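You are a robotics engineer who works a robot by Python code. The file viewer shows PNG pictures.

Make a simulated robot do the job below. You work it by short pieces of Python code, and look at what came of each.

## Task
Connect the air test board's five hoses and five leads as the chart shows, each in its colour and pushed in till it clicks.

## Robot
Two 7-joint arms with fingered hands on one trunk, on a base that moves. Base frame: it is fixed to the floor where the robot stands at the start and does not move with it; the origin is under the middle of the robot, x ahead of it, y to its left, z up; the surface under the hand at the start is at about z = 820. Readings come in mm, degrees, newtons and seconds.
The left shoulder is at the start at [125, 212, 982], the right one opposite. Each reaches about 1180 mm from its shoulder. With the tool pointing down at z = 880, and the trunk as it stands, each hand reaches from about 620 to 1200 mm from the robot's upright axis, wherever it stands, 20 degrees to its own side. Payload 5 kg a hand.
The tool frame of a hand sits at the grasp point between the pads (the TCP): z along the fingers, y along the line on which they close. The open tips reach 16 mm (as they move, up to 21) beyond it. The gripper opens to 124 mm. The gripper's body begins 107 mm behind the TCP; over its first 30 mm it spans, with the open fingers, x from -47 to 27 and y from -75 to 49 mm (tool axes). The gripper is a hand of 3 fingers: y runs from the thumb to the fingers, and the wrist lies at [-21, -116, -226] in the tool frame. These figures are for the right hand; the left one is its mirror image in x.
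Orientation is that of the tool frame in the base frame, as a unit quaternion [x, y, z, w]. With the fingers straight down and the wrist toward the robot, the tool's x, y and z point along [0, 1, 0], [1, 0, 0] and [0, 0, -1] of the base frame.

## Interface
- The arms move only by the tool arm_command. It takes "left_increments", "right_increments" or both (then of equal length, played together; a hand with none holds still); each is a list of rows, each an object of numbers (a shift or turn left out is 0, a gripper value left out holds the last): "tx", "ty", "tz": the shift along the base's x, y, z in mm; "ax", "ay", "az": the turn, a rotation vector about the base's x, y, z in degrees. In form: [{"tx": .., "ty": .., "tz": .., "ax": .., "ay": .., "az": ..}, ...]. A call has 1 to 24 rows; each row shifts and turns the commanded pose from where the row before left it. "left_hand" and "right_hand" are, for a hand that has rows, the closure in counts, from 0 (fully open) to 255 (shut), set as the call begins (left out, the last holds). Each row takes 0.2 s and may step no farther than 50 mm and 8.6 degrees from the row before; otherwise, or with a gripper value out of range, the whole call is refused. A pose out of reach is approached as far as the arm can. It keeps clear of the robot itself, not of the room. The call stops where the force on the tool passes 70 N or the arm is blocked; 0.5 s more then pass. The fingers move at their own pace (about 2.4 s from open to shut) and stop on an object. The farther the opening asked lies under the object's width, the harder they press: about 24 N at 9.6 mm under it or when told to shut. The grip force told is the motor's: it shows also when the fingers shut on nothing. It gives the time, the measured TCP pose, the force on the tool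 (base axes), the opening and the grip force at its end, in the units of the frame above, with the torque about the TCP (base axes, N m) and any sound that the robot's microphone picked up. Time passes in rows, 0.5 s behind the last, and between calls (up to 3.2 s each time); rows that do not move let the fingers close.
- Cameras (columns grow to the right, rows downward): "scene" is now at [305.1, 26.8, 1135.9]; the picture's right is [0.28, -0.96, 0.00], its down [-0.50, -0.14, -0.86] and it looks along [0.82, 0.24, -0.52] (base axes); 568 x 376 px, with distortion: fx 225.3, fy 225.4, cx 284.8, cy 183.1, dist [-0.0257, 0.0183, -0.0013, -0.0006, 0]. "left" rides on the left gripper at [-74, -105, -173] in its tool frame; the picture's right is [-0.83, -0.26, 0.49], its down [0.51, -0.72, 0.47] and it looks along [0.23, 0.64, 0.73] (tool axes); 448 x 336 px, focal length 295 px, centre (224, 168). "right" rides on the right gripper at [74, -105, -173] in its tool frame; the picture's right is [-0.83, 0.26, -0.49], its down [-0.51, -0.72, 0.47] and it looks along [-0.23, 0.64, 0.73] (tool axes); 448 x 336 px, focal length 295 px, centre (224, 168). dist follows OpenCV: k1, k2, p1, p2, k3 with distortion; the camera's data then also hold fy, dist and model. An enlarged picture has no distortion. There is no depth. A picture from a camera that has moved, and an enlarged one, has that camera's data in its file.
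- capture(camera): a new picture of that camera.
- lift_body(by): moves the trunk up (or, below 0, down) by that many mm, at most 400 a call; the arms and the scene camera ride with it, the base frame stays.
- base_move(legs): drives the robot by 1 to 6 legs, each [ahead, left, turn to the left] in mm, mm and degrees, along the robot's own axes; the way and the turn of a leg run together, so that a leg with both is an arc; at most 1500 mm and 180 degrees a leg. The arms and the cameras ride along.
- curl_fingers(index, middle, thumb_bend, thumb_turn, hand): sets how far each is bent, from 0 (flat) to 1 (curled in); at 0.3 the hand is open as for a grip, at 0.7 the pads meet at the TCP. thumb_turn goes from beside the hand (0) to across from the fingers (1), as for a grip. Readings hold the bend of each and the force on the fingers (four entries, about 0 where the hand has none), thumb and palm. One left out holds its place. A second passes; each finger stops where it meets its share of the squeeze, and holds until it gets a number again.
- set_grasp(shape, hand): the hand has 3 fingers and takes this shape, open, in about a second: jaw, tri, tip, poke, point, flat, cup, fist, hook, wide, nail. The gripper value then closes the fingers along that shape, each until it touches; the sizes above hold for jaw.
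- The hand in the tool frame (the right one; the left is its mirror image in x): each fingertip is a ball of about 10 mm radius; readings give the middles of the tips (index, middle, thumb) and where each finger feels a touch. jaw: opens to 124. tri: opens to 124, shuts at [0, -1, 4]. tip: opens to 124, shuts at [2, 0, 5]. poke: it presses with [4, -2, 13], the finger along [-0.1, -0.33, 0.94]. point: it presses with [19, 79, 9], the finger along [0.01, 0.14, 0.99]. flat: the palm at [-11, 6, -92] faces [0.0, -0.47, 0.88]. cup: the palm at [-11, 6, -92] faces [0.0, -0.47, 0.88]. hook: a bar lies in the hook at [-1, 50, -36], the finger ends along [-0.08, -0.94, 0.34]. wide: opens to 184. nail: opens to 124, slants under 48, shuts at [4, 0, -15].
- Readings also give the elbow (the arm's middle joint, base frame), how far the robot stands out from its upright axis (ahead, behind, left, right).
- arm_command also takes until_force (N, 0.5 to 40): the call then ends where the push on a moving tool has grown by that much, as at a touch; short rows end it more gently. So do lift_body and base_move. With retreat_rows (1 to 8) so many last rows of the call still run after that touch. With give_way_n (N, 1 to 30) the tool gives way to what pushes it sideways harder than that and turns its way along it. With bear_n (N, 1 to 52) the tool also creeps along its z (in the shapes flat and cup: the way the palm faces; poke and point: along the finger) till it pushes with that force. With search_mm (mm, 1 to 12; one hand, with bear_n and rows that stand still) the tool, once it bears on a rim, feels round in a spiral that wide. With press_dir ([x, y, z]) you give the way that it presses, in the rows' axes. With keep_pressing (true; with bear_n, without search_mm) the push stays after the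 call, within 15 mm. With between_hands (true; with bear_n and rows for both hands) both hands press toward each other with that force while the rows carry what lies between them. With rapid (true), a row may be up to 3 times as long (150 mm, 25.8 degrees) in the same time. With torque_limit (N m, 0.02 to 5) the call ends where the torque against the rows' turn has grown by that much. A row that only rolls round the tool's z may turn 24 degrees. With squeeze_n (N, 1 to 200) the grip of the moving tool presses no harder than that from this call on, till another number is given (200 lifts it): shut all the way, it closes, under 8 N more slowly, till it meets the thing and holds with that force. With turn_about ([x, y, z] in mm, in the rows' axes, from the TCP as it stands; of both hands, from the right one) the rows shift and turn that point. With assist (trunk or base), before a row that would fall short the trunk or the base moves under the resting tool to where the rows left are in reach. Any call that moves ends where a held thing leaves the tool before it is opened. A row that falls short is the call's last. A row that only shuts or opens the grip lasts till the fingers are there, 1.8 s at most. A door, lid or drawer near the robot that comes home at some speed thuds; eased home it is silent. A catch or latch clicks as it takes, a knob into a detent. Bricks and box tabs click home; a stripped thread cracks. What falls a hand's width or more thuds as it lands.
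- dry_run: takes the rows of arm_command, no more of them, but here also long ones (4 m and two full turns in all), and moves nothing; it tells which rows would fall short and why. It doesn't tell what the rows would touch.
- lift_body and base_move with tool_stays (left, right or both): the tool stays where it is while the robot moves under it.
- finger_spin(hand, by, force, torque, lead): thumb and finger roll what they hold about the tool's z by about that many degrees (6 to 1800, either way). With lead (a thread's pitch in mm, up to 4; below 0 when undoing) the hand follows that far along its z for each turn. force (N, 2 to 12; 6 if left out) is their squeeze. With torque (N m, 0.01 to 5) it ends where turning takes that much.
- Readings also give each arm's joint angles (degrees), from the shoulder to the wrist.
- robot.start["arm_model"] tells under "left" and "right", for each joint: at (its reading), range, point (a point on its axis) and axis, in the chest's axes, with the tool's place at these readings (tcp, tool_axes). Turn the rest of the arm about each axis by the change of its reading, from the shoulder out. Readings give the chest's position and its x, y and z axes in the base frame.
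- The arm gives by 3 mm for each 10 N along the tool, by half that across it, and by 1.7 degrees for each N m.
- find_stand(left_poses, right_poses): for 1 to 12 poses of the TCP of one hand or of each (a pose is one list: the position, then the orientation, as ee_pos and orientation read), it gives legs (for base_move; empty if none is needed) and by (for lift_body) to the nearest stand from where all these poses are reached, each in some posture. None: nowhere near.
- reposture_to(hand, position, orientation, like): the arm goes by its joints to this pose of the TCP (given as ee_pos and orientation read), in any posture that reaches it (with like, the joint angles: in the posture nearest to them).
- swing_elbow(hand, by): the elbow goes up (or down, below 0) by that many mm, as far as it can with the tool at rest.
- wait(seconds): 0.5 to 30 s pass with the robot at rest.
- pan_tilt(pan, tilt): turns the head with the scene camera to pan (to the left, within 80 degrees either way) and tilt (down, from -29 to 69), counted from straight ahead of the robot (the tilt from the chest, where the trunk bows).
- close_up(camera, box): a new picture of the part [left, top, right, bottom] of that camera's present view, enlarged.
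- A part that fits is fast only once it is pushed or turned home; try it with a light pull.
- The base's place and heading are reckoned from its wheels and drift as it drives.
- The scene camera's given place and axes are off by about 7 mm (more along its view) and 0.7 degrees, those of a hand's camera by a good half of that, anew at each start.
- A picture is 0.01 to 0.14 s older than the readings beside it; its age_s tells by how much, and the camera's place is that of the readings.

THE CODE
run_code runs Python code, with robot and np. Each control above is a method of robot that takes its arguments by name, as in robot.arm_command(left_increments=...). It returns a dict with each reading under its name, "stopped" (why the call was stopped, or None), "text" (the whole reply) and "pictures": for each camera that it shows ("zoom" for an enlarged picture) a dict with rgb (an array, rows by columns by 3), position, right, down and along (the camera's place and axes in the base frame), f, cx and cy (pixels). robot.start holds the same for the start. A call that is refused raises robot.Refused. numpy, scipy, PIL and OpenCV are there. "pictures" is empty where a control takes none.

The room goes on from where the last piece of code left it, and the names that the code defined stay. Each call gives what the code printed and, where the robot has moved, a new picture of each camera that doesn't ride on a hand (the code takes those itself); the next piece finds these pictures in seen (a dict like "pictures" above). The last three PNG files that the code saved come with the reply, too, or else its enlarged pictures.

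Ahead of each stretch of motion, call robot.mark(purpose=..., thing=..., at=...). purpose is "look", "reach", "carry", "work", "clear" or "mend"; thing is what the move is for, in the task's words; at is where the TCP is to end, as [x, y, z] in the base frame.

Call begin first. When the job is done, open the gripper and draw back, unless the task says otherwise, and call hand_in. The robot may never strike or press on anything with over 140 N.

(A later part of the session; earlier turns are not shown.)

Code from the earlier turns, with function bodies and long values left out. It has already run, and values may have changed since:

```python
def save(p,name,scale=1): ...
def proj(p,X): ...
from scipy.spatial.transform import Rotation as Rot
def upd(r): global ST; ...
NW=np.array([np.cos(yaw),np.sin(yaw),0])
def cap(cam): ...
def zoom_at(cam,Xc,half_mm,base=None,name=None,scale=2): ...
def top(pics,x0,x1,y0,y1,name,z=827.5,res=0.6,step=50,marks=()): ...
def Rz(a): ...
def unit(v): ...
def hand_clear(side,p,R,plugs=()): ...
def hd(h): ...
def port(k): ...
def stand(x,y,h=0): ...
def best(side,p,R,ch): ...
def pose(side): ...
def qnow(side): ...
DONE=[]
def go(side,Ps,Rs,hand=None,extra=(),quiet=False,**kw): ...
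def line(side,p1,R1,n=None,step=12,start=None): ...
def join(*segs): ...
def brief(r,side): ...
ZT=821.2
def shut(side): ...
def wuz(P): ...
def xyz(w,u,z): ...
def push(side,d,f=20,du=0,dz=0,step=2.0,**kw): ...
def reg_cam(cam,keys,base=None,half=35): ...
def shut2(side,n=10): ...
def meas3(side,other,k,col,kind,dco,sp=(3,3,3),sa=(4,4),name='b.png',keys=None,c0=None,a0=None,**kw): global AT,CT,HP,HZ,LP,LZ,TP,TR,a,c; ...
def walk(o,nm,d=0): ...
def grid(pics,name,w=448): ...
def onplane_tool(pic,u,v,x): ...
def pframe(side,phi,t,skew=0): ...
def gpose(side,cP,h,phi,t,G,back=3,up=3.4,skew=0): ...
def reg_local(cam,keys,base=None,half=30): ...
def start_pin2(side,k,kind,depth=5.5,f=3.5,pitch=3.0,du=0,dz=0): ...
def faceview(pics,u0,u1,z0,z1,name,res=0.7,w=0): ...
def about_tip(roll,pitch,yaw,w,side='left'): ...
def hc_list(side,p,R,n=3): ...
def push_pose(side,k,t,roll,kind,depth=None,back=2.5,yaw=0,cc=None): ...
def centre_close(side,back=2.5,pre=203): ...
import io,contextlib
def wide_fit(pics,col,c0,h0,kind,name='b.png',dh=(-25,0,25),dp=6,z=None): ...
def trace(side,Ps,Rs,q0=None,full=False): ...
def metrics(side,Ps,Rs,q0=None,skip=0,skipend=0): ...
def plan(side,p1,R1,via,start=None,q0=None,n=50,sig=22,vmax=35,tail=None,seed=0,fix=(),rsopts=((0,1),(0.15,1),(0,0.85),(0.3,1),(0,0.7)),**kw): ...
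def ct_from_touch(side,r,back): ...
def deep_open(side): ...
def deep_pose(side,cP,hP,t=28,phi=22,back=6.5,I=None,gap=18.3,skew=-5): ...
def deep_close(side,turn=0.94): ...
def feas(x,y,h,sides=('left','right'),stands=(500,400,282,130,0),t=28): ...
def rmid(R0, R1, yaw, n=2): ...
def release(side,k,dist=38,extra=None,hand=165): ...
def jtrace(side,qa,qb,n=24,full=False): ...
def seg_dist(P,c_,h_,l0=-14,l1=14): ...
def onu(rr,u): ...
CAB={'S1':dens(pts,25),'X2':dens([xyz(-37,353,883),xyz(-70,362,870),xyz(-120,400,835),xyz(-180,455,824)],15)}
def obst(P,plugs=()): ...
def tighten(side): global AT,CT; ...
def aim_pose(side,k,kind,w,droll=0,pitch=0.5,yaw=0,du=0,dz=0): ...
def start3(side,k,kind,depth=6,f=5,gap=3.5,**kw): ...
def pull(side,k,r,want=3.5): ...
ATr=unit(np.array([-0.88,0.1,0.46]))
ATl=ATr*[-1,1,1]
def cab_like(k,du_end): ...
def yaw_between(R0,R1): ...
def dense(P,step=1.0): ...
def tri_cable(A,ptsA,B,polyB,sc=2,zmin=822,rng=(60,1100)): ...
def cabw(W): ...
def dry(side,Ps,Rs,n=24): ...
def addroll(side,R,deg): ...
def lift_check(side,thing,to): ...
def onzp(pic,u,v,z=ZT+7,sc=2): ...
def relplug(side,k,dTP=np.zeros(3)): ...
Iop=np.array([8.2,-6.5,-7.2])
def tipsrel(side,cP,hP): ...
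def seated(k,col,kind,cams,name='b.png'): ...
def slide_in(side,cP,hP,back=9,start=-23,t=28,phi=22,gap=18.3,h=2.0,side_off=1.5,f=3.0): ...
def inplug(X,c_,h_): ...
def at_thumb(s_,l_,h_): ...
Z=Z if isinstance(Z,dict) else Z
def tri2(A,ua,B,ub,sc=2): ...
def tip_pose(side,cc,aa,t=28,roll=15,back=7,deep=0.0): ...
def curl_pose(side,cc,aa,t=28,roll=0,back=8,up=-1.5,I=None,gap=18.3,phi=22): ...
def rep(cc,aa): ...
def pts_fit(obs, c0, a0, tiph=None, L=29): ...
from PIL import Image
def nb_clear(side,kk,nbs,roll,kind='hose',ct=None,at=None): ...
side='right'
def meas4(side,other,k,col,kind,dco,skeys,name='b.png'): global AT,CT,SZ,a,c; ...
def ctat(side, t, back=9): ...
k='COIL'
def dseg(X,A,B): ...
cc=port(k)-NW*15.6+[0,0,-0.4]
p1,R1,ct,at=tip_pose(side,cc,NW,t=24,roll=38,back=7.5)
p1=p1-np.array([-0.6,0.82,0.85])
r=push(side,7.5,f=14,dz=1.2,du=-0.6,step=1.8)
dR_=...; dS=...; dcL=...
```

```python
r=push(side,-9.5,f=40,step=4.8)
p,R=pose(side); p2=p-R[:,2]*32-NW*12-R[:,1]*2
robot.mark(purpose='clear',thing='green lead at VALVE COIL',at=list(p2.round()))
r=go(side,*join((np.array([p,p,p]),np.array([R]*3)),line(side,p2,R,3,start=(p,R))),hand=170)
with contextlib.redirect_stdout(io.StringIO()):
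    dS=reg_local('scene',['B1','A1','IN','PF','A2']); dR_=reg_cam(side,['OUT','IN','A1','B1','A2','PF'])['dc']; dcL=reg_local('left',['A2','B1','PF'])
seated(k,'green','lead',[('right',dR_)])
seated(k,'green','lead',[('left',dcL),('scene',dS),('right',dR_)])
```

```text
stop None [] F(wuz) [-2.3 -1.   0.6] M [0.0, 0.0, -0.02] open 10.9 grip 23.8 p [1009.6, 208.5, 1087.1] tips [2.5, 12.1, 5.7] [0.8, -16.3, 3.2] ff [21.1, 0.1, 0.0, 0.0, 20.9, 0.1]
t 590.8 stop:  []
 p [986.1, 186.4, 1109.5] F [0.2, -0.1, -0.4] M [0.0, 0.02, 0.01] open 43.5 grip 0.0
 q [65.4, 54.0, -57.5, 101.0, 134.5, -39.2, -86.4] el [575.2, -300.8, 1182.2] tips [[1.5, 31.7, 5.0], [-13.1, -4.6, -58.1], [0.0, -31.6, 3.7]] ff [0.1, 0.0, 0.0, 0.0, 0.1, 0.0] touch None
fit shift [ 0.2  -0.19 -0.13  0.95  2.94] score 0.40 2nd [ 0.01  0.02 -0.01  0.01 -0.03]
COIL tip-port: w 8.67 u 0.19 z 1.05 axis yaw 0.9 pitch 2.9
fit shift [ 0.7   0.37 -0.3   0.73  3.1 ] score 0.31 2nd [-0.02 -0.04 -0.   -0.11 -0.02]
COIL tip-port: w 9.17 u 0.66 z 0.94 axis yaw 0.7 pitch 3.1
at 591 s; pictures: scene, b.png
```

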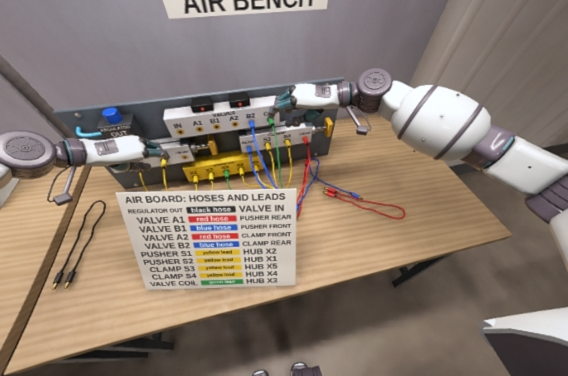

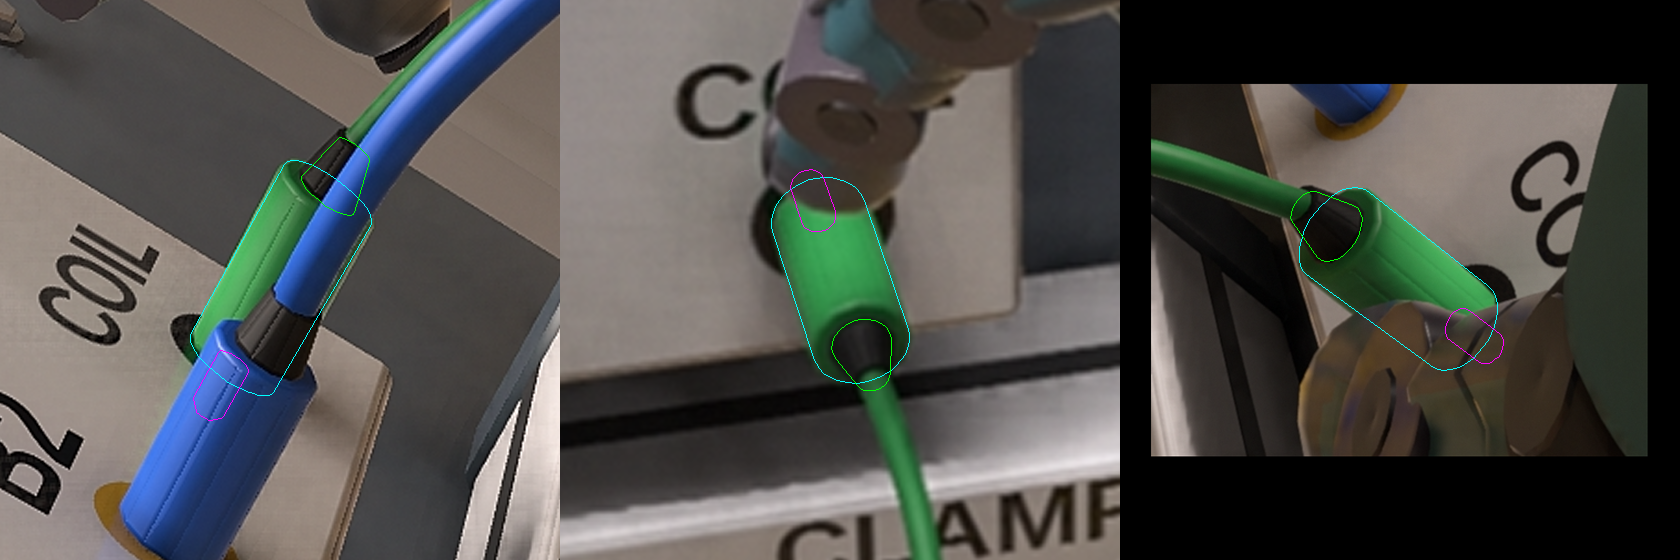

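```python
CAB['COIL']=cabw([(-40,123,1080),(-70,122,1070),(-110,120,1020),(-150,125,950),(-185,150,880),(-200,200,835)])
CAB['X3']=cabw([(-40,298,880),(-80,295,865),(-130,280,835),(-180,250,826),(-200,200,835)])
z2=zoom_at('scene',np.array([900,-30,825.]),130)
top([z2],800,1000,-150,80,'a.png',res=0.25,step=20)
zb=zoom_at('scene',np.array([872,-78,828.]),45)
cP,hP=wide_fit([zb],'blue',np.array([872,-78,828.]),-130,'hose',dh=(0,),dp=4)
```

```text
plug [874.83 -76.38 828.18] heading -133.9 score 0.61
at 591 s; pictures: a.png, b.png
```

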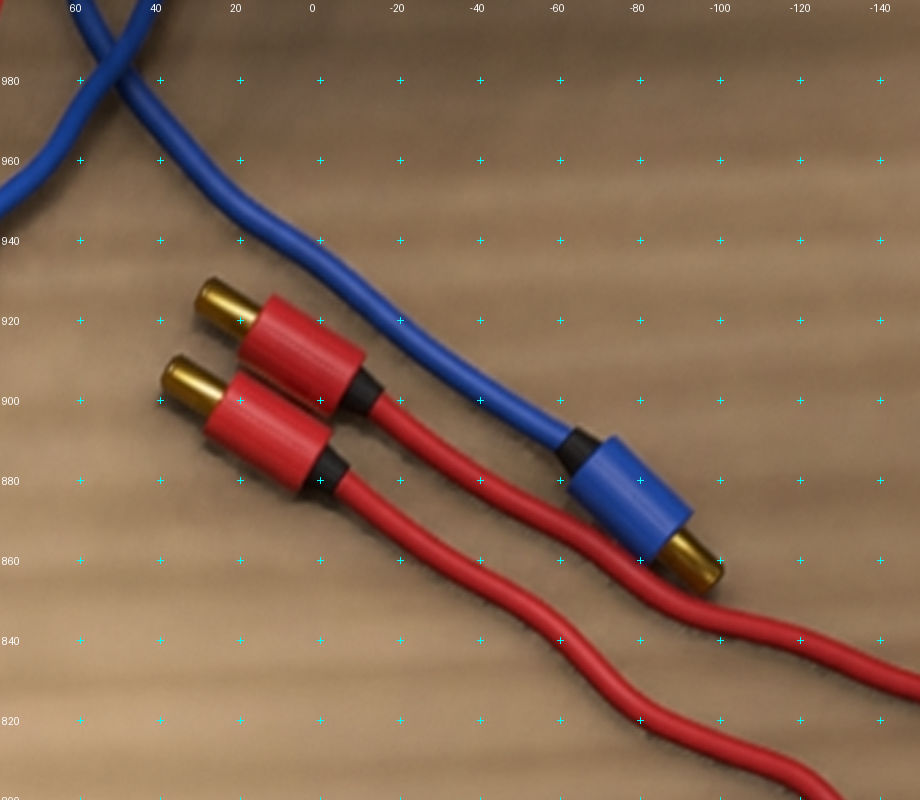

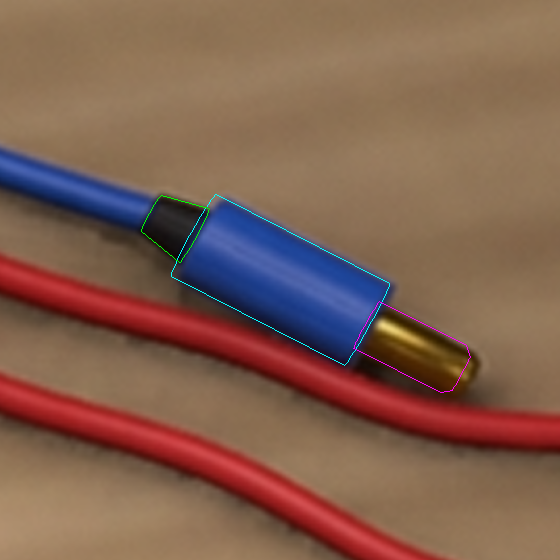

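```python
from scipy.optimize import minimize
def skew_(v):
    S=np.zeros(v.shape[:-1]+(3,3)); S[...,0,1]=-v[...,2];S[...,0,2]=v[...,1];S[...,1,0]=v[...,2];S[...,1,2]=-v[...,0];S[...,2,0]=-v[...,1];S[...,2,1]=v[...,0]; return S
def rod(p0,a0,phi=0,end=None,L=520,l=180,mp=250,bend=195,N=26,th0=None,floor=None,gj=0.8,seed=0,wall=True):
    # p0: plug centre, a0: plug axis; phi: direction of the U's plane about the axis (0 = U turns downward); end=(centre,axis[,phi])
    ds=L/N; x=-unit(a0); dn=np.array([0,0,-1.]); y=dn-x*(dn@x); y=unit(y) if np.linalg.norm(y)>1e-3 else np.array([1.,0,0]); y=Rot.from_rotvec(x*np.radians(phi)).apply(y); R0=np.c_[x,y,np.cross(x,y)]
    k0=np.zeros((N+1,3)); k0[N//2-1:N//2+2,2]=np.radians(bend)*np.array([0.3,0.4,0.3]); 
    seg=np.r_[np.full(N,ds),22.]; m=np.r_[np.full(N,ds),mp]; K=np.array([gj,1,1])*l**3/ds; st=p0+x*22
    def fw(th):
        Rs=Rot.from_rotvec(th).as_matrix(); R=R0; out=np.empty((N+1,3,3))
        for i in range(N+1): R=R@Rs[i]; out[i]=R
        X=st+np.vstack([[0,0,0],np.cumsum(out[:,:,0]*seg[:,None],0)]); return out,X
    def E(v,kp):
        th=v.reshape(-1,3); R,X=fw(th); d=th-k0; e=0.5*(K*d*d).sum()+(m*X[1:,2]).sum(); G=np.zeros((N+1,3)); G[:,2]=m; T=np.zeros(3)
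        pen=np.minimum(X[1:,2]-((floor or ZT)+3),0); e+=0.5*50*(pen**2).sum(); G[:,2]+=50*pen
        if end is not None:
            dd=X[-1]-end[0]; e+=0.5*kp*dd@dd; G[-1]+=kp*dd; ax=R[-1][:,0]; e+=kp*3000*(1-ax@end[1]); T=-kp*3000*np.cross(ax,end[1])
        F=np.cumsum(G[::-1],0)[::-1]; M=np.cumsum(np.cross(X[1:],G)[::-1],0)[::-1]-np.cross(X[:-1],F)+T
        Ml=np.einsum('nji,nj->ni',R,M); t=np.linalg.norm(th,axis=1)[:,None,None]+1e-9; S=skew_(th); J=np.eye(3)-(1-np.cos(t))/t**2*S+(t-np.sin(t))/t**3*S@S
        return e/1e4,(K*d+np.einsum('nji,nj->ni',J,Ml)).ravel()/1e4
    v=(k0+np.random.default_rng(seed).normal(0,0.01,k0.shape) if th0 is None else th0).ravel()
    for kp in ((0.5,5,100) if end is not None else (0,)): v=minimize(E,v,args=(kp,),jac=True,method='L-BFGS-B',options=dict(maxiter=600)).x
    R,X=fw(v.reshape(-1,3)); return X,R[-1][:,0],v.reshape(-1,3)
PR_=cap('right'); PL_=cap('left'); save(PR_,'c.png',2)
import cv2
def draw(P,curves,name,sc=2):
    im=cv2.resize(P['rgb'].copy(),None,fx=sc,fy=sc,interpolation=cv2.INTER_CUBIC); cols=[(0,255,255),(255,0,255),(255,255,255),(0,255,0),(255,128,0)]
    for j,X in enumerate(curves):
        for x in X:
            try:
                if (x-np.array(P['position']))@np.array(P['along'])<20: continue
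                uv=np.array(proj(P,x)).ravel()[:2]*sc; cv2.circle(im,(int(uv[0]),int(uv[1])),3,cols[j%5],-1)
            except Exception as e: pass
    Image.fromarray(im).save(name)
cs=[]
for l in (150,180,220):
    X,ax,th=rod(port('B2')-NW*14,NW,0,end=(port('CR')-NW*14,NW),l=l); cs.append(X); print(l,wuz(X[13]).round(),[wuz(x).round() for x in X[[4,8,18,22]]])
draw(PR_,cs,'a.png'); draw(PL_,cs,'b.png')
```

```text
150 [-279.  163. 1009.] [array([-113.,  180., 1062.]), array([-188.,  174., 1035.]), array([-190.,  181.,  985.]), array([-112.,  196.,  979.])]
180 [-281.  175. 1016.] [array([-114.,  182., 1066.]), array([-190.,  180., 1042.]), array([-190.,  186.,  995.]), array([-112.,  197.,  985.])]
220 [-283.  182. 1022.] [array([-115.,  184., 1068.]), array([-192.,  184., 1048.]), array([-191.,  189., 1003.]), array([-112.,  197.,  991.])]
at 591 s; pictures: c.png, a.png, b.png
```

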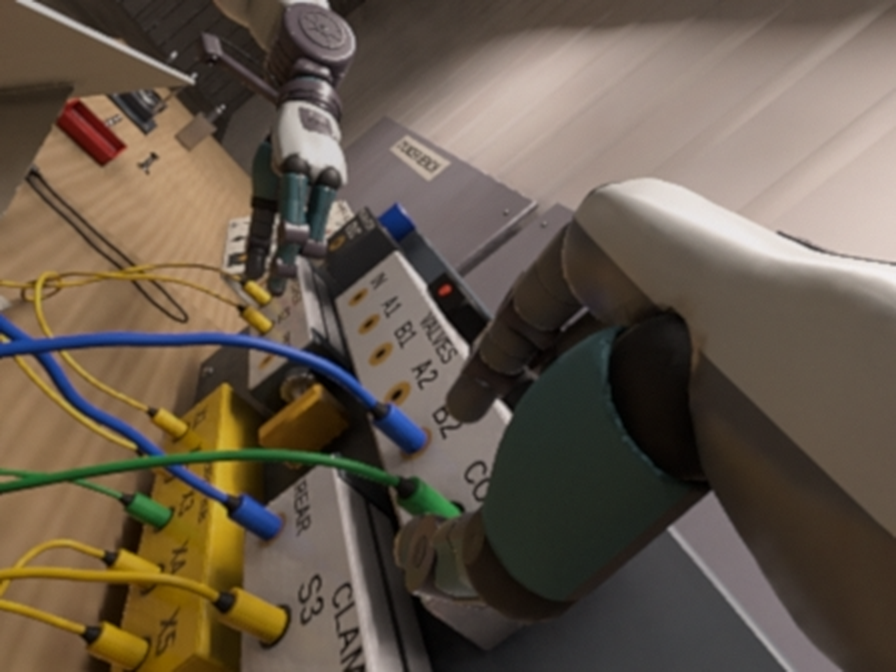

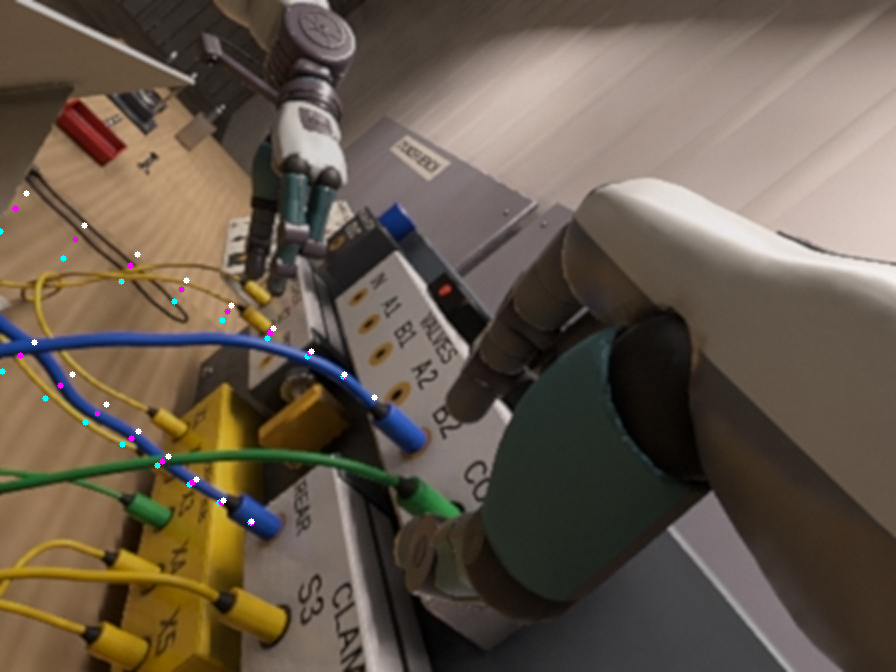

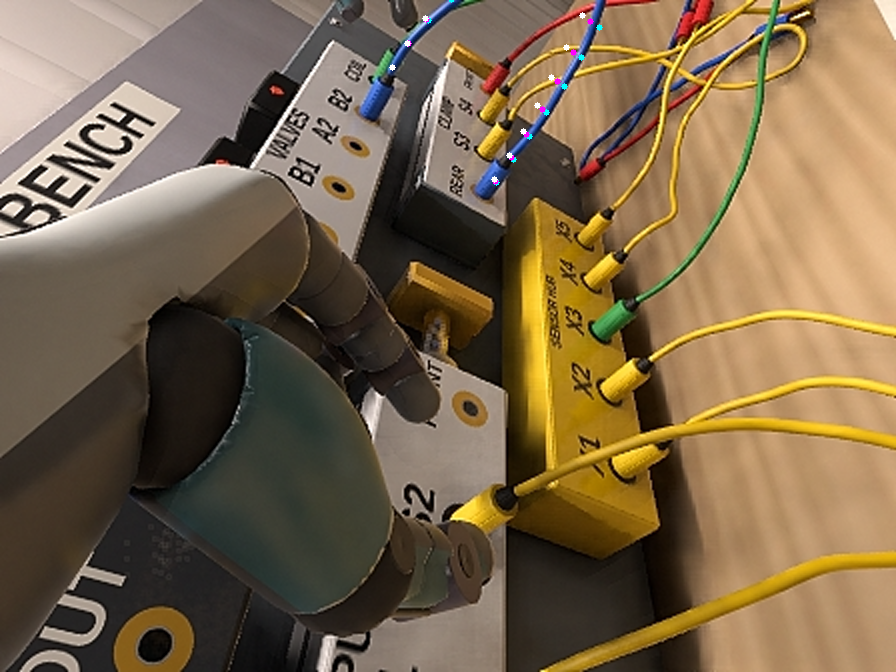

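```python
cs=[]
for l,phi in ((90,0),(110,0),(130,0),(130,180)):
    X,ax,th=rod(port('B2')-NW*14,NW,phi,end=(port('CR')-NW*14,NW),l=l); cs.append(X); print(l,phi,wuz(X[13]).round(),[wuz(x).round() for x in X[[4,8,18,22]]])
draw(PR_,cs,'a.png'); draw(PL_,cs,'b.png')
for l in (120,150):
  for mp in (150,350):
    for pitch in (0,45):
        for phi in (0,90,180):
            a0=np.array([np.cos(np.radians(pitch)),0,np.sin(np.radians(pitch))])
            X,ax,th=rod(np.array([0,0,2000.]),a0,phi,l=l,mp=mp); X=X-[0,0,2000]
            print(l,mp,pitch,phi,'apex',X[13].round(),'plug',X[-1].round(),'axis',ax.round(2),'zmin',X[:,2].min().round())
```

```text
90 0 [-145.   79.  884.] [array([ -86.,  164., 1026.]), array([-115.,  135.,  957.]), array([-138.,  171.,  887.]), array([-103.,  213.,  940.])]
110 0 [-243.  103.  962.] [array([-105.,  169., 1047.]), array([-167.,  145., 1002.]), array([-178.,  165.,  940.]), array([-109.,  200.,  956.])]
130 0 [-273.  144.  997.] [array([-111.,  177., 1057.]), array([-184.,  165., 1025.]), array([-188.,  175.,  971.]), array([-112.,  196.,  971.])]
130 180 [-255.  120.  981.] [array([-110.,  173., 1054.]), array([-175.,  153., 1013.]), array([-186.,  173.,  995.]), array([-112.,  199.,  982.])]
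120 150 0 0 apex [-159.   -0. -211.] plug [ -50.   -0. -456.] axis [ 0.13 -0.   -0.99] zmin -456.0
120 150 0 90 apex [-123.   61. -213.] plug [ -69.  -34. -458.] axis [ 0.07 -0.11 -0.99] zmin -458.0
120 150 0 180 apex [ -16.   -0. -222.] plug [-127.    0. -465.] axis [-0.14  0.   -0.99] zmin -465.0
120 150 45 0 apex [-121.   -0. -245.] plug [ -12.   -0. -490.] axis [ 0.13  0.   -0.99] zmin -490.0
120 150 45 90 apex [ -68.   69. -247.] plug [ -40.  -37. -492.] axis [ 0.04 -0.13 -0.99] zmin -492.0
120 150 45 180 apex [  22.    0. -251.] plug [ -89.   -0. -495.] axis [-0.14 -0.   -0.99] zmin -495.0
120 350 0 0 apex [-139.   -0. -222.] plug [ -61.   -0. -480.] axis [ 0.04  0.   -1.  ] zmin -480.0
120 350 0 90 apex [ -89.   60. -224.] plug [ -74.  -17. -482.] axis [ 0.01 -0.04 -1.  ] zmin -482.0
120 350 0 180 apex [-138.   -0. -198.] plug [ -64.   -0. -432.] axis [ 0.03 -0.   -1.  ] zmin -432.0
120 350 45 0 apex [-106.   -0. -252.] plug [ -28.    0. -510.] axis [ 0.04  0.   -1.  ] zmin -510.0
120 350 45 90 apex [ -50.   61. -253.] plug [ -43.  -16. -511.] axis [ 0.   -0.04 -1.  ] zmin -511.0
120 350 45 180 apex [  18.    0. -254.] plug [ -61.   -0. -512.] axis [-0.04 -0.   -1.  ] zmin -512.0
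150 150 0 0 apex [-207.   -0. -172.] plug [ -47.   -0. -389.] axis [ 0.35 -0.   -0.94] zmin -389.0
150 150 0 90 apex [-205.    2. -167.] plug [ -51.   -5. -380.] axis [ 0.32  0.02 -0.95] zmin -380.0
150 150 0 180 apex [-201.   -0. -155.] plug [ -58.    0. -358.] axis [ 0.29  0.   -0.96] zmin -358.0
150 150 45 0 apex [-158.   -0. -225.] plug [   7.    0. -438.] axis [ 0.36  0.   -0.93] zmin -438.0
150 150 45 90 apex [-154.   15. -220.] plug [   2.  -13. -429.] axis [ 0.34 -0.03 -0.94] zmin -429.0
150 150 45 180 apex [-151.    2. -207.] plug [  -4.   -1. -406.] axis [ 0.3  -0.   -0.95] zmin -406.0
150 350 0 0 apex [-187.   -0. -191.] plug [ -71.    0. -432.] axis [ 0.15  0.   -0.99] zmin -432.0
150 350 0 90 apex [-176.   38. -190.] plug [ -76.  -18. -429.] axis [ 0.13 -0.06 -0.99] zmin -429.0
150 350 0 180 apex [-124.   77. -194.] plug [ -98.  -33. -426.] axis [ 0.05 -0.13 -0.99] zmin -426.0
150 350 45 0 apex [-143.   -0. -234.] plug [ -25.    0. -475.] axis [ 0.15  0.   -0.99] zmin -475.0
150 350 45 90 apex [-113.   64. -235.] plug [ -38.  -26. -474.] axis [ 0.1  -0.11 -0.99] zmin -474.0
150 350 45 180 apex [  27.    0. -246.] plug [ -93.    0. -484.] axis [-0.15  0.   -0.99] zmin -484.0
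at 591 s; pictures: a.png, b.png
```

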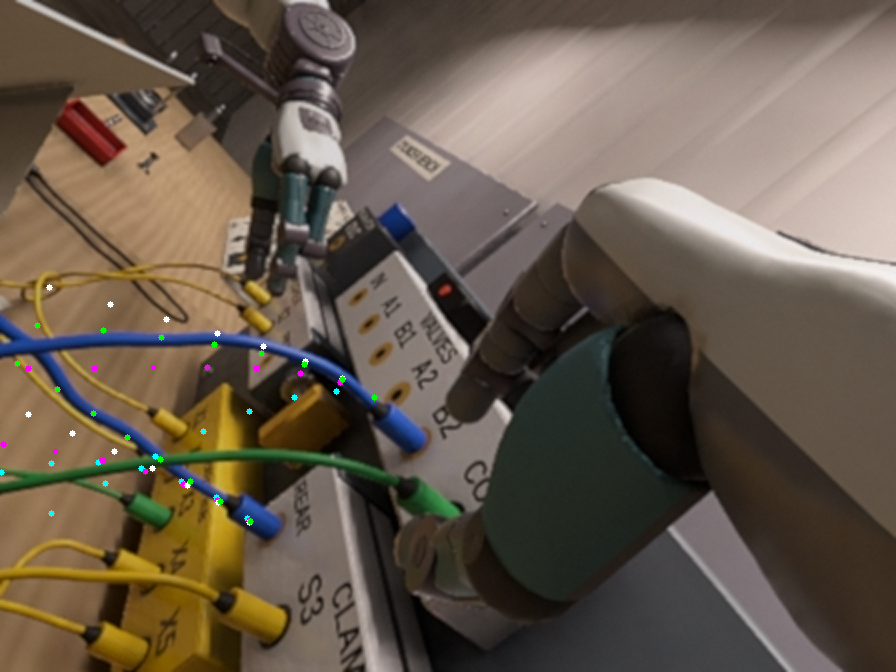

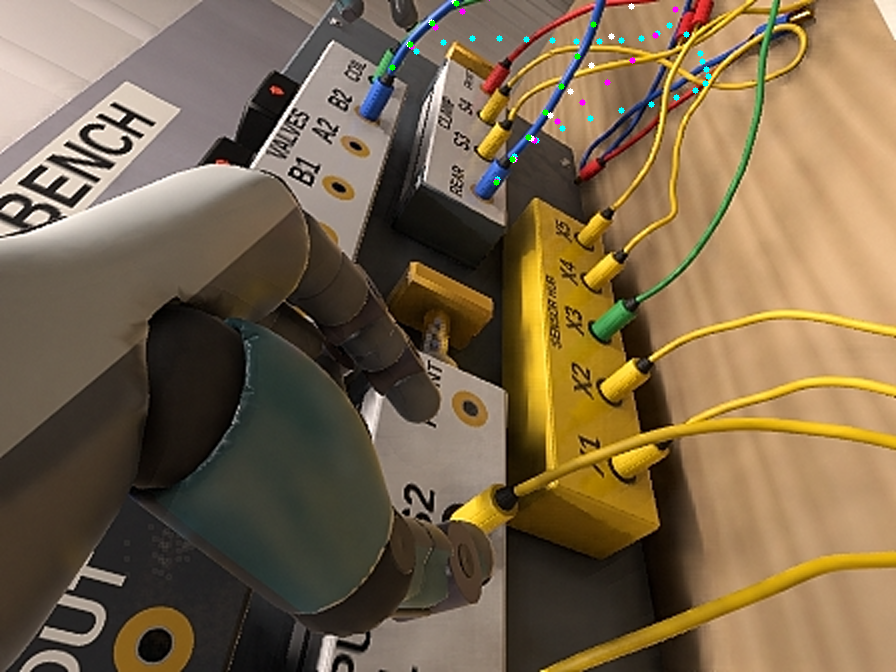

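```python
def Rplug(side,aa,up,at=None):
    # hand orientation with the plug along aa and the hand's body toward 'up'
    at=unit(ATr if side=='right' else ATl) if at is None else at
    ut=unit(-np.array([0,0,1.])+at*at[2]); Ft=np.c_[at,np.cross(ut,at),ut]; uw=unit(np.array(up,float)-aa*(aa@np.array(up,float)))
    return np.c_[aa,np.cross(uw,aa),uw]@Ft.T
def dirv(h,p): return hd(h)*np.cos(np.radians(p))+np.array([0,0,np.sin(np.radians(p))])
ch=stand(296.5,282)
print('right hand high')
for pos in ([880,350,1640],[880,250,1640],[950,300,1640]):
    for h in (-30,10,45):
        out=[]
        for pt in (0,30,60):
            for roll in (15,50):
                aa=dirv(h,pt); up=Rot.from_rotvec(aa*np.radians(roll)).apply(dirv(h,pt+90)); R=Rplug('right',aa,up)
                b=best('right',np.array(pos,float),R,ch); out.append('p%d r%d:%s'%(pt,roll,'--' if b is None else b[1]))
        print(pos,h,out)
print('left hand on a hanging plug')
for pos in ([820,350,1180],[820,250,1180],[880,300,1180],[880,400,1180]):
    out=[]
    for psi in (30,60,90,120,150):
        R=Rplug('left',np.array([0,0,-1.]),hd(psi)); b=best('left',np.array(pos,float),R,ch); out.append('%d:%s'%(psi,'--' if b is None else '%d/%d %s'%(b[0],b[1],b[2].astype(int)))) 
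    print(pos,*out,sep='\n   ')
print(qnow('left'))
```

```text
right hand high
[880, 350, 1640] -30 ['p0 r15:34', 'p0 r50:21', 'p30 r15:28', 'p30 r50:15', 'p60 r15:18', 'p60 r50:13']
[880, 350, 1640] 10 ['p0 r15:46', 'p0 r50:36', 'p30 r15:32', 'p30 r50:31', 'p60 r15:20', 'p60 r50:30']
[880, 350, 1640] 45 ['p0 r15:39', 'p0 r50:55', 'p30 r15:49', 'p30 r50:54', 'p60 r15:38', 'p60 r50:54']
[880, 250, 1640] -30 ['p0 r15:34', 'p0 r50:18', 'p30 r15:23', 'p30 r50:13', 'p60 r15:12', 'p60 r50:11']
[880, 250, 1640] 10 ['p0 r15:43', 'p0 r50:36', 'p30 r15:31', 'p30 r50:31', 'p60 r15:19', 'p60 r50:30']
[880, 250, 1640] 45 ['p0 r15:33', 'p0 r50:48', 'p30 r15:49', 'p30 r50:52', 'p60 r15:38', 'p60 r50:49']
[950, 300, 1640] -30 ['p0 r15:37', 'p0 r50:27', 'p30 r15:33', 'p30 r50:22', 'p60 r15:22', 'p60 r50:20']
[950, 300, 1640] 10 ['p0 r15:44', 'p0 r50:46', 'p30 r15:40', 'p30 r50:41', 'p60 r15:28', 'p60 r50:40']
[950, 300, 1640] 45 ['p0 r15:32', 'p0 r50:45', 'p30 r15:51', 'p30 r50:49', 'p60 r15:48', 'p60 r50:44']
left hand on a hanging plug
[820, 350, 1180]
   30:93/33 [ 73  51 -58 104 131 -71  10]
   60:72/22 [ 39  40 -15 122  94 -72  45]
   90:19/5 [  30   -9   15  139   45 -109   46]
   120:--
   150:--
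[820, 250, 1180]
   30:90/34 [ 80  44 -68 105 130 -61  14]
   60:67/21 [ 53  43 -38 123  88 -56  54]
   90:24/5 [  27  -16    1  139   32 -104   47]
   120:--
   150:248/1 [ 160  -17 -141  143   55  -71 -109]
[880, 300, 1180]
   30:72/25 [ 87  45 -76  94 139 -66   4]
   60:98/30 [ 69  54 -56 114 107 -45  40]
   90:46/13 [ 33  18  -9 131  51 -81  68]
   120:23/2 [ 23 -19  -5 142   2 -91  57]
   150:15/4 [ 20 -16 -26 140 -41 -88  86]
[880, 400, 1180]
   30:65/21 [ 87  53 -75  93 143 -73  -2]
   60:100/33 [ 47  49 -23 111 105 -66  35]
   90:45/14 [ 30  21   5 130  62 -85  59]
   120:38/1 [ 29 -21  15 143  13 -99  45]
   150:--
[ 71.1  74.4 -74.6 109.1 121.2 -24.5 -81. ]
at 591 s; pictures: none, as the robot has not moved
```

```python
CAB['B2']=dense(list(rod(port('B2')-NW*14,NW,180,end=(port('CR')-NW*14,NW),l=130)[0][:-1]),8); CAB.pop('CR',None)
side='right'; THING='second blue hose'
pg,Rg,ct,at=deep_pose(side,cP,hP+4,I=Iop,back=8); print(hand_clear(side,pg,Rg,DONE))
s=plan(side,pg+[0,0,26],Rg,[xyz(-70,0,1100),[920,-160,1000]],n=120,vmax=45,rsopts=((0,1),(0.15,1),(0.15,0.9),(0.25,0.95),(0.1,0.8),(0.3,1)))
print(metrics(side,*s))
```

```text
{'table': (4, 12), 'board': (66, 14), 'chart': (198, 16), 'plugs': (24, 14), 'cable': (12, 14)}
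rs (0, 1) via [array([ -84.,  -32., 1098.]), array([-144., -247., 1000.])]
n 21 {'table': (30, 12, 'r21'), 'board': (39, 17, 'r0'), 'plugs': (26, 14, 'r21'), 'cable': (25, 14, 'r21'), 'margin': (15, 6, 'r21'), 'self': (42, 0, 'r0')} dq 20 q [  77.   52.  -87.   97.   53. -100.   79.]
{'defc': 0.0, 'cl': 25.11884868260359, 'clend': 25.11884868260359, 'm': 15.24610112522825, 'mend': 15.24610112522825, 'dq': 20.740350037318375, 'q': array([ 76.97,  51.71, -87.34,  96.55,  52.73, -99.75,  79.1 ]), 'err': np.float64(1.930944238785964), 'n': 21}
at 591 s; pictures: none, as the robot has not moved
```

```python
piv=np.array([985,53,828.]); c0=cP.copy(); h0=hP
def sweep_pose(th,t,dz,lat,back):
    cc=piv+Rz(np.radians(th))@(c0-piv); h=h0+th
    p,R,_,_=deep_pose(side,cc+hd(h+90)*lat,h,I=Iop,back=back,t=t); return p+[0,0,dz],R
keys=[(0,14,26,1,-1),(0,14,8.5,1,-1),(3,15,8.5,7,-1),(8,16,8,7,-1),(13,18,3,7,0),(20,22,2.5,7,1),(29,26,2.5,7,2)]
for kx in keys:
    p,R=sweep_pose(*kx); print(kx,hand_clear(side,p,R,DONE),best(side,p,R,ch)[1],'thumb',(p+R@[14,-45,4.5]-[0,0,ZT]).round(1))
pA,RA=sweep_pose(*keys[0])
s=plan(side,pA,RA,[xyz(-84,-32,1098),xyz(-144,-247,1000)],n=100,vmax=45,rsopts=((0,1),(0.15,1),(0.15,0.9),(0.25,0.95),(0.1,0.8),(0.3,1)))
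print(metrics(side,*s))
```

```text
(0, 14, 26, 1, -1) {'table': (30, 12), 'board': (97, 14), 'chart': (220, 16), 'plugs': (79, 14), 'cable': (82, 14)} 35 thumb [860.9 -60.3  38.1]
(0, 14, 8.5, 1, -1) {'table': (13, 12), 'board': (97, 14), 'chart': (219, 16), 'plugs': (72, 14), 'cable': (72, 14)} 36 thumb [860.9 -60.3  20.6]
(3, 15, 8.5, 7, -1) {'table': (13, 12), 'board': (89, 14), 'chart': (230, 16), 'plugs': (69, 14), 'cable': (72, 14)} 37 thumb [871.6 -70.5  20.5]
(8, 16, 8, 7, -1) {'table': (12, 12), 'board': (84, 14), 'chart': (239, 16), 'plugs': (66, 14), 'cable': (71, 14)} 37 thumb [882.8 -79.9  19.8]
(13, 18, 3, 7, 0) {'table': (7, 12), 'board': (77, 14), 'chart': (245, 16), 'plugs': (58, 14), 'cable': (63, 14)} 38 thumb [895.3 -87.4  14.6]
(20, 22, 2.5, 7, 1) {'table': (7, 12), 'board': (64, 16), 'chart': (249, 16), 'plugs': (46, 14), 'cable': (52, 14)} 37 thumb [913.5 -96.3  13.6]
(29, 26, 2.5, 7, 2) {'table': (7, 12), 'board': (40, 16), 'chart': (253, 16), 'plugs': (35, 14), 'cable': (41, 14)} 34 thumb [ 938.  -104.6   13.2]
rs (0, 1) via [array([ -84.,  -32., 1098.]), array([-144., -247., 1000.])]
n 20 {'table': (30, 12, 'r20'), 'board': (39, 17, 'r0'), 'plugs': (53, 17, 'r0'), 'margin': (24, 4, 'r10'), 'self': (42, 0, 'r0')} dq 21 q [ 77.  60. -88. 102.  56. -86.  85.]
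{'defc': 3.6289936459630354, 'cl': 38.628993645963035, 'clend': 42.183503135442265, 'm': 24.85385358678805, 'mend': 29.345430021417144, 'dq': 21.678779654168764, 'q': array([ 77.23,  59.61, -88.01, 101.93,  56.21, -85.65,  84.76]), 'err': np.float64(1.930944238785964), 'n': 20}
at 591 s; pictures: none, as the robot has not moved
```

```python
robot.mark(purpose='reach',thing='second blue hose: outer plug',at=list(sweep_pose(*keys[1])[0].round()))
deep_open(side)
r=go(side,*s)
P=cap(side)
cP,hP=wide_fit([zoom_at(side,cP,45,P)],'blue',cP,hP,'hose',dh=(0,),dp=3)
print(tipsrel(side,cP,hP)); save(P,'a.png',2)
```

```text
592.0 [0.76, 0.93, 0.53, 0.94] [[8.6, -4.3, -6.8], [-13.1, -4.6, -58.1], [13.7, -44.5, 4.6]]
t 596.5 stop:  []
 p [884.1, -100.3, 850.6] F [-0.7, 0.0, 0.3] M [-0.01, 0.01, 0.05] open 25.8 grip 0.0
 q [78.2, 59.4, -89.5, 101.7, 56.6, -85.1, 85.0] el [572.2, -323.8, 1240.0] tips [[8.0, -5.5, -7.0], [-13.1, -4.6, -58.1], [13.7, -44.5, 4.6]] ff [0.0, 0.0, 0.0, 0.1, 0.0, 0.0] touch None
plug [873.42 -76.57 828.23] heading -133.6 score 0.47
[array([ 0.2, 20.8, 35.8]), array([ -2.8, -20.1,  38. ])]
at 596 s; pictures: scene, b.png, a.png
```

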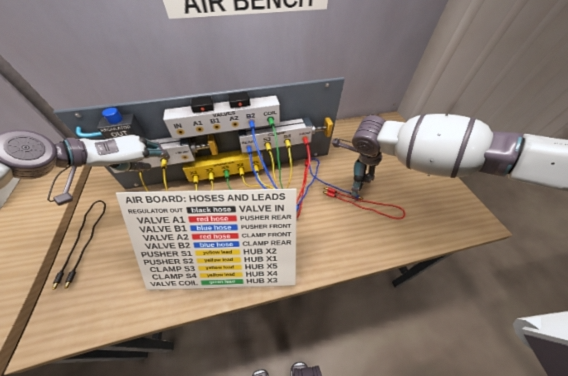

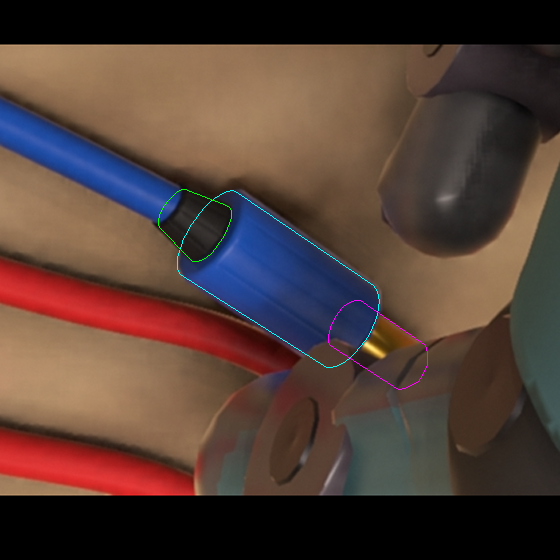

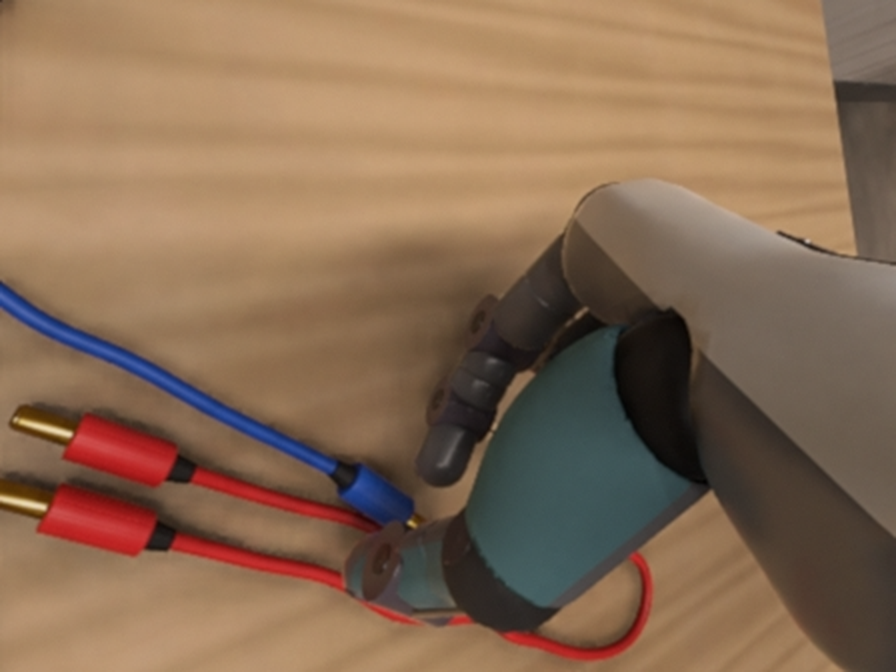

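```python
c0=cP.copy(); h0=hP
keys=[(0,14,15,0.5,-1),(0,14,8,0.5,-1),(0,14,5.4,1,-1),(1,14,5.3,5,-1),(3.5,15,5.3,7,-1),(7,16,5.3,7,-1),(11,17,3.5,7,0),(15,19,2.2,7,0.5),(19,21,2.2,7,1),(23,23.5,2.4,7,1.5),(27,26,2.5,7,2),(29,27,2.5,7,2),(29,27,2.5,3,2)]
PP=[pose(side)]+[sweep_pose(*kx) for kx in keys]
s=(np.array([x[0] for x in PP]),np.array([x[1] for x in PP])); trace(side,*s)
robot.mark(purpose='work',thing='second blue hose: ease its plug clear of the red strand',at=list(s[0][-1].round()))
r=go(side,*s)
cE=piv+Rz(np.radians(29))@(c0-piv); P=cap(side)
cP,hP=wide_fit([zoom_at(side,cE,45,P)],'blue',cE,h0+24,'hose',dh=(-12,0,12),dp=4)
print(tipsrel(side,cP,hP)); save(P,'a.png',2)
```

```text
n 13 {'table': (7, 12, 'r8'), 'board': (40, 16, 'r12'), 'plugs': (34, 14, 'r12'), 'cable': (38, 14, 'r13'), 'margin': (29, 6, 'r0')} dq 4 q [ 82.  50. -96.  87.  48. -81.  55.]
t 599.5 stop:  []
 p [972.8, -131.3, 828.7] F [0.5, 0.5, -0.6] M [0.01, -0.02, 0.02] open 26.1 grip 0.0
 q [82.0, 49.5, -95.1, 87.2, 48.0, -81.5, 54.5] el [633.8, -272.2, 1228.7] tips [[8.0, -5.5, -7.0], [-13.1, -4.6, -58.1], [13.9, -46.2, 5.4]] ff [0.0, 0.0, 0.0, 0.0, 0.0, 0.0] touch None
plug [ 950.86 -112.22  828.19] heading -87.0 score 0.32
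[array([ 8.9, 20.9, 11.5]), array([ -7.3, -18.8,  12.4])]
at 600 s; pictures: scene, b.png, a.png
```

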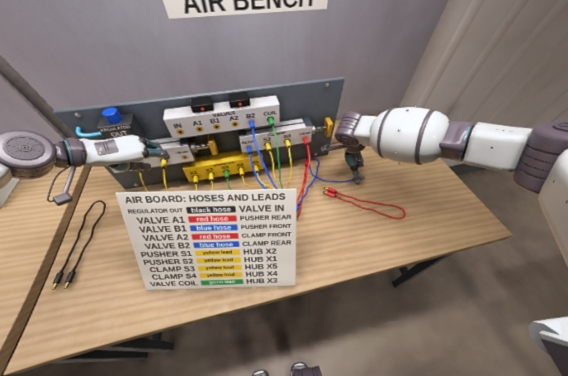

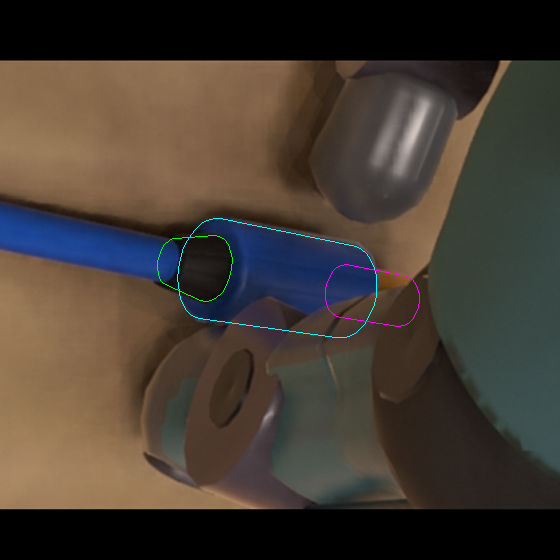

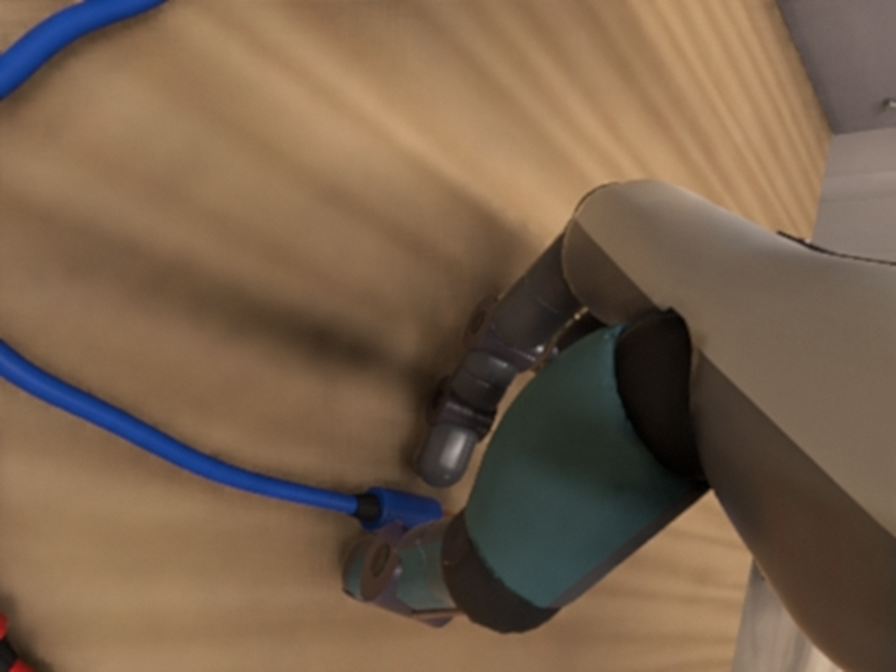

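```python
pg,Rg,ct,at=deep_pose(side,cP,hP+1,back=8); print(hand_clear(side,pg,Rg,DONE))
robot.mark(purpose='reach',thing='second blue hose: outer plug',at=list(pg.round()))
a1=pg+[0,0,2.5]
r=go(side,*join(line(side,a1,Rg,4),line(side,pg-[0,0,5],Rg,6,start=(a1,Rg))),until_force=3)
P=cap(side)
cP,hP=wide_fit([zoom_at(side,cP,45,P)],'blue',cP,hP,'hose',dh=(0,),dp=2)
print(tipsrel(side,cP,hP),(pose(side)[0]-pg).round(1))
```

```text
{'table': (5, 12), 'board': (57, 8), 'chart': (216, 16), 'plugs': (72, 14), 'cable': (41, 14)}
t 602.1 stop: stopped in row 10 (right hand): the force on the tool changed by as much as was asked; the commanded pose now lies on the row's line, as far along as the tool g []
 p [973.9, -112.0, 826.9] F [-1.1, 2.2, 4.9] M [0.08, 0.02, 0.02] open 28.4 grip 2.2
 q [82.7, 51.1, -97.9, 92.6, 43.1, -74.0, 43.5] el [625.3, -279.4, 1240.6] tips [[7.4, -5.9, -5.8], [-13.1, -4.6, -58.1], [13.7, -47.1, 4.2]] ff [3.9, 0.0, 0.0, 0.0, 0.1, 0.0] touch [[12.8, 0.9, 2.1], None, None]
plug [ 950.47 -113.7   828.19] heading -82.7 score 0.06
[array([-8.7, 19.8,  9. ]), array([-15.8, -22.3,  11.5])] [ 1.2  1.5 -0.5]
at 602 s; pictures: scene, b.png
```

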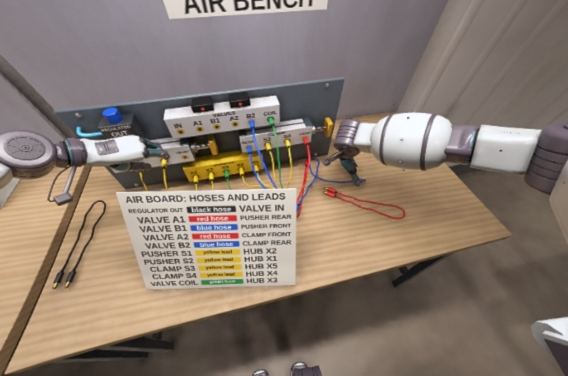

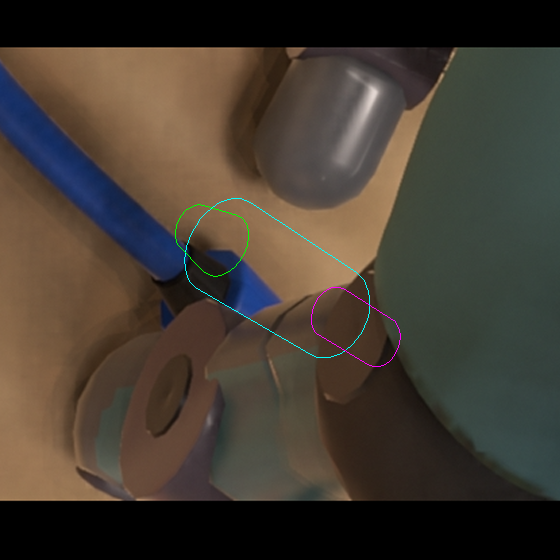

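```python
cP,hP=wide_fit([zoom_at(side,cP,45,P)],'blue',cP+hd(hP-90)*7+hd(hP)*2,-94,'hose',dh=(-6,0,6),dp=2)
print(tipsrel(side,cP,hP))
```

```text
plug [ 941.75 -115.29  828.18] heading -93.7 score 0.18
[array([-14.4,  26.4,   9. ]), array([-13.4, -16.3,  11.5])]
at 602 s; pictures: b.png
```

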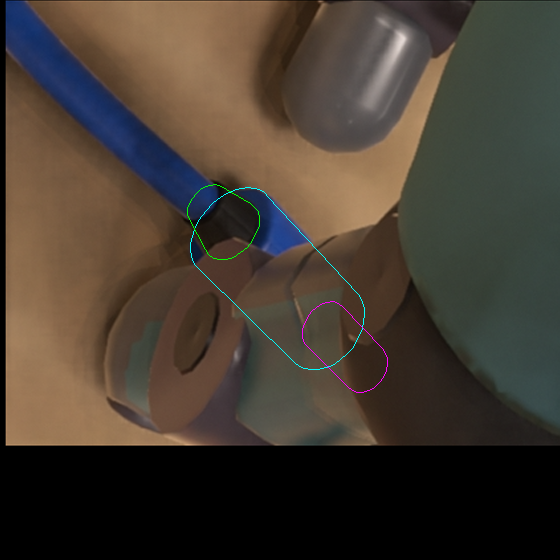

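```python
d=hd(-90)*3.6
r=upd(robot.arm_command(right_increments=[dict(tx=d[0]/2,ty=d[1]/2,tz=1.8),dict(tx=d[0]/2,ty=d[1]/2,tz=0),dict(tz=-1.0)])); brief(r,side)
print(tipsrel(side,cP,hP))
r=deep_close(side)
print(tipsrel(side,cP+hd(0)*9,-88))
pH=np.array([950,330,1660.])
if r['right_opening']>10:
    r=lift_check(side,'second blue hose: lift it for the left hand',pH)
    AT=at.copy()
    if r.get('right_touch') and r['right_opening']>10:
        CT,AT=ct_from_touch(side,r,8); print(CT,AT)
p,R=pose(side); save(zoom_at(side,p+R@CT,45),'a.png',1)
```

```text
t 603.3 stop:  []
 p [973.1, -115.3, 827.6] F [-0.2, -0.4, -0.3] M [-0.01, 0.0, 0.0] open 27.1 grip 0.2
 q [82.6, 51.5, -97.9, 92.7, 43.1, -73.9, 43.3] el [625.4, -281.8, 1239.5] tips [[7.5, -6.0, -7.2], [-13.1, -4.6, -58.1], [14.2, -46.3, 4.4]] ff [0.1, 0.1, 0.1, 0.0, 0.6, 0.0] touch [None, None, [14.4, -35.2, 3.8]]
[array([-11.9,  26.1,  10.8]), array([-10.5, -16.3,  11.5])]
t 604.6 stop:  []
 p [972.1, -115.8, 829.8] F [-1.3, -1.3, 5.1] M [0.01, 0.17, 0.03] open 15.0 grip 3.2
 q [82.7, 51.5, -97.8, 92.7, 43.3, -74.0, 43.0] el [625.4, -281.8, 1239.5] tips [[8.0, -12.1, -12.8], [-13.1, -4.6, -58.1], [13.9, -34.6, 5.5]] ff [2.5, 0.0, 0.0, 0.0, 4.5, 0.0] touch [[7.5, -17.7, -3.7], None, [16.6, -34.9, 12.1]]
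[0.79, 0.93, 0.59, 0.95] [19.45  9.28]
[array([-12.5,  13.2,  19.4]), array([-10.3, -14.5,   9.3])]
t 605.9 stop:  []
 p [972.4, -115.0, 858.7] F [0.1, -0.1, -0.1] M [0.03, -0.01, -0.02] open 10.6 grip 0.0
 q [84.2, 52.8, -96.5, 95.2, 44.2, -76.5, 42.1] el [618.5, -290.6, 1249.5] tips [[8.2, -14.9, -15.6], [-13.1, -4.6, -58.1], [15.0, -28.4, 5.3]] ff [0.1, 0.0, 0.0, 0.0, 0.0, 0.0] touch None
at 606 s; pictures: scene, a.png
```

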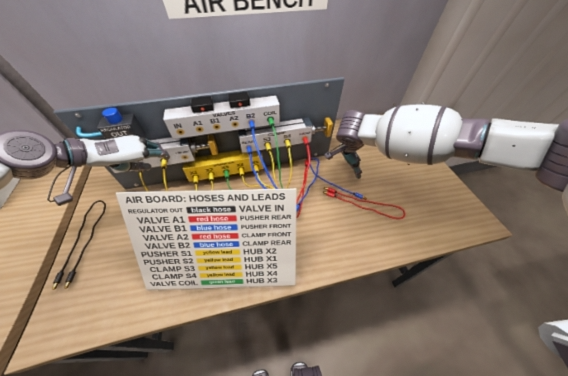

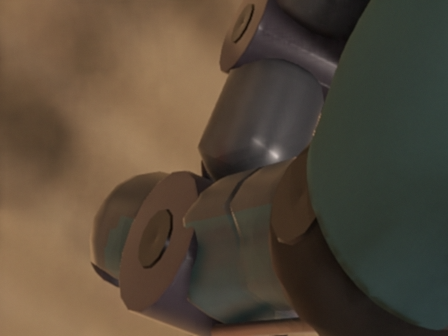

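```python
z2=zoom_at('scene',np.array([900,-30,825.]),130)
top([z2],800,1000,-150,80,'a.png',res=0.25,step=20)
P=cap(side); save(P,'c.png',2)
zb=zoom_at('scene',np.array([875,-78,828.]),45)
cP,hP=wide_fit([zb],'blue',np.array([878,-78,828.]),-130,'hose',dh=(-8,0,8),dp=4)
```

```text
plug [875.88 -83.31 828.21] heading -130.4 score 0.29
at 606 s; pictures: a.png, c.png, b.png
```

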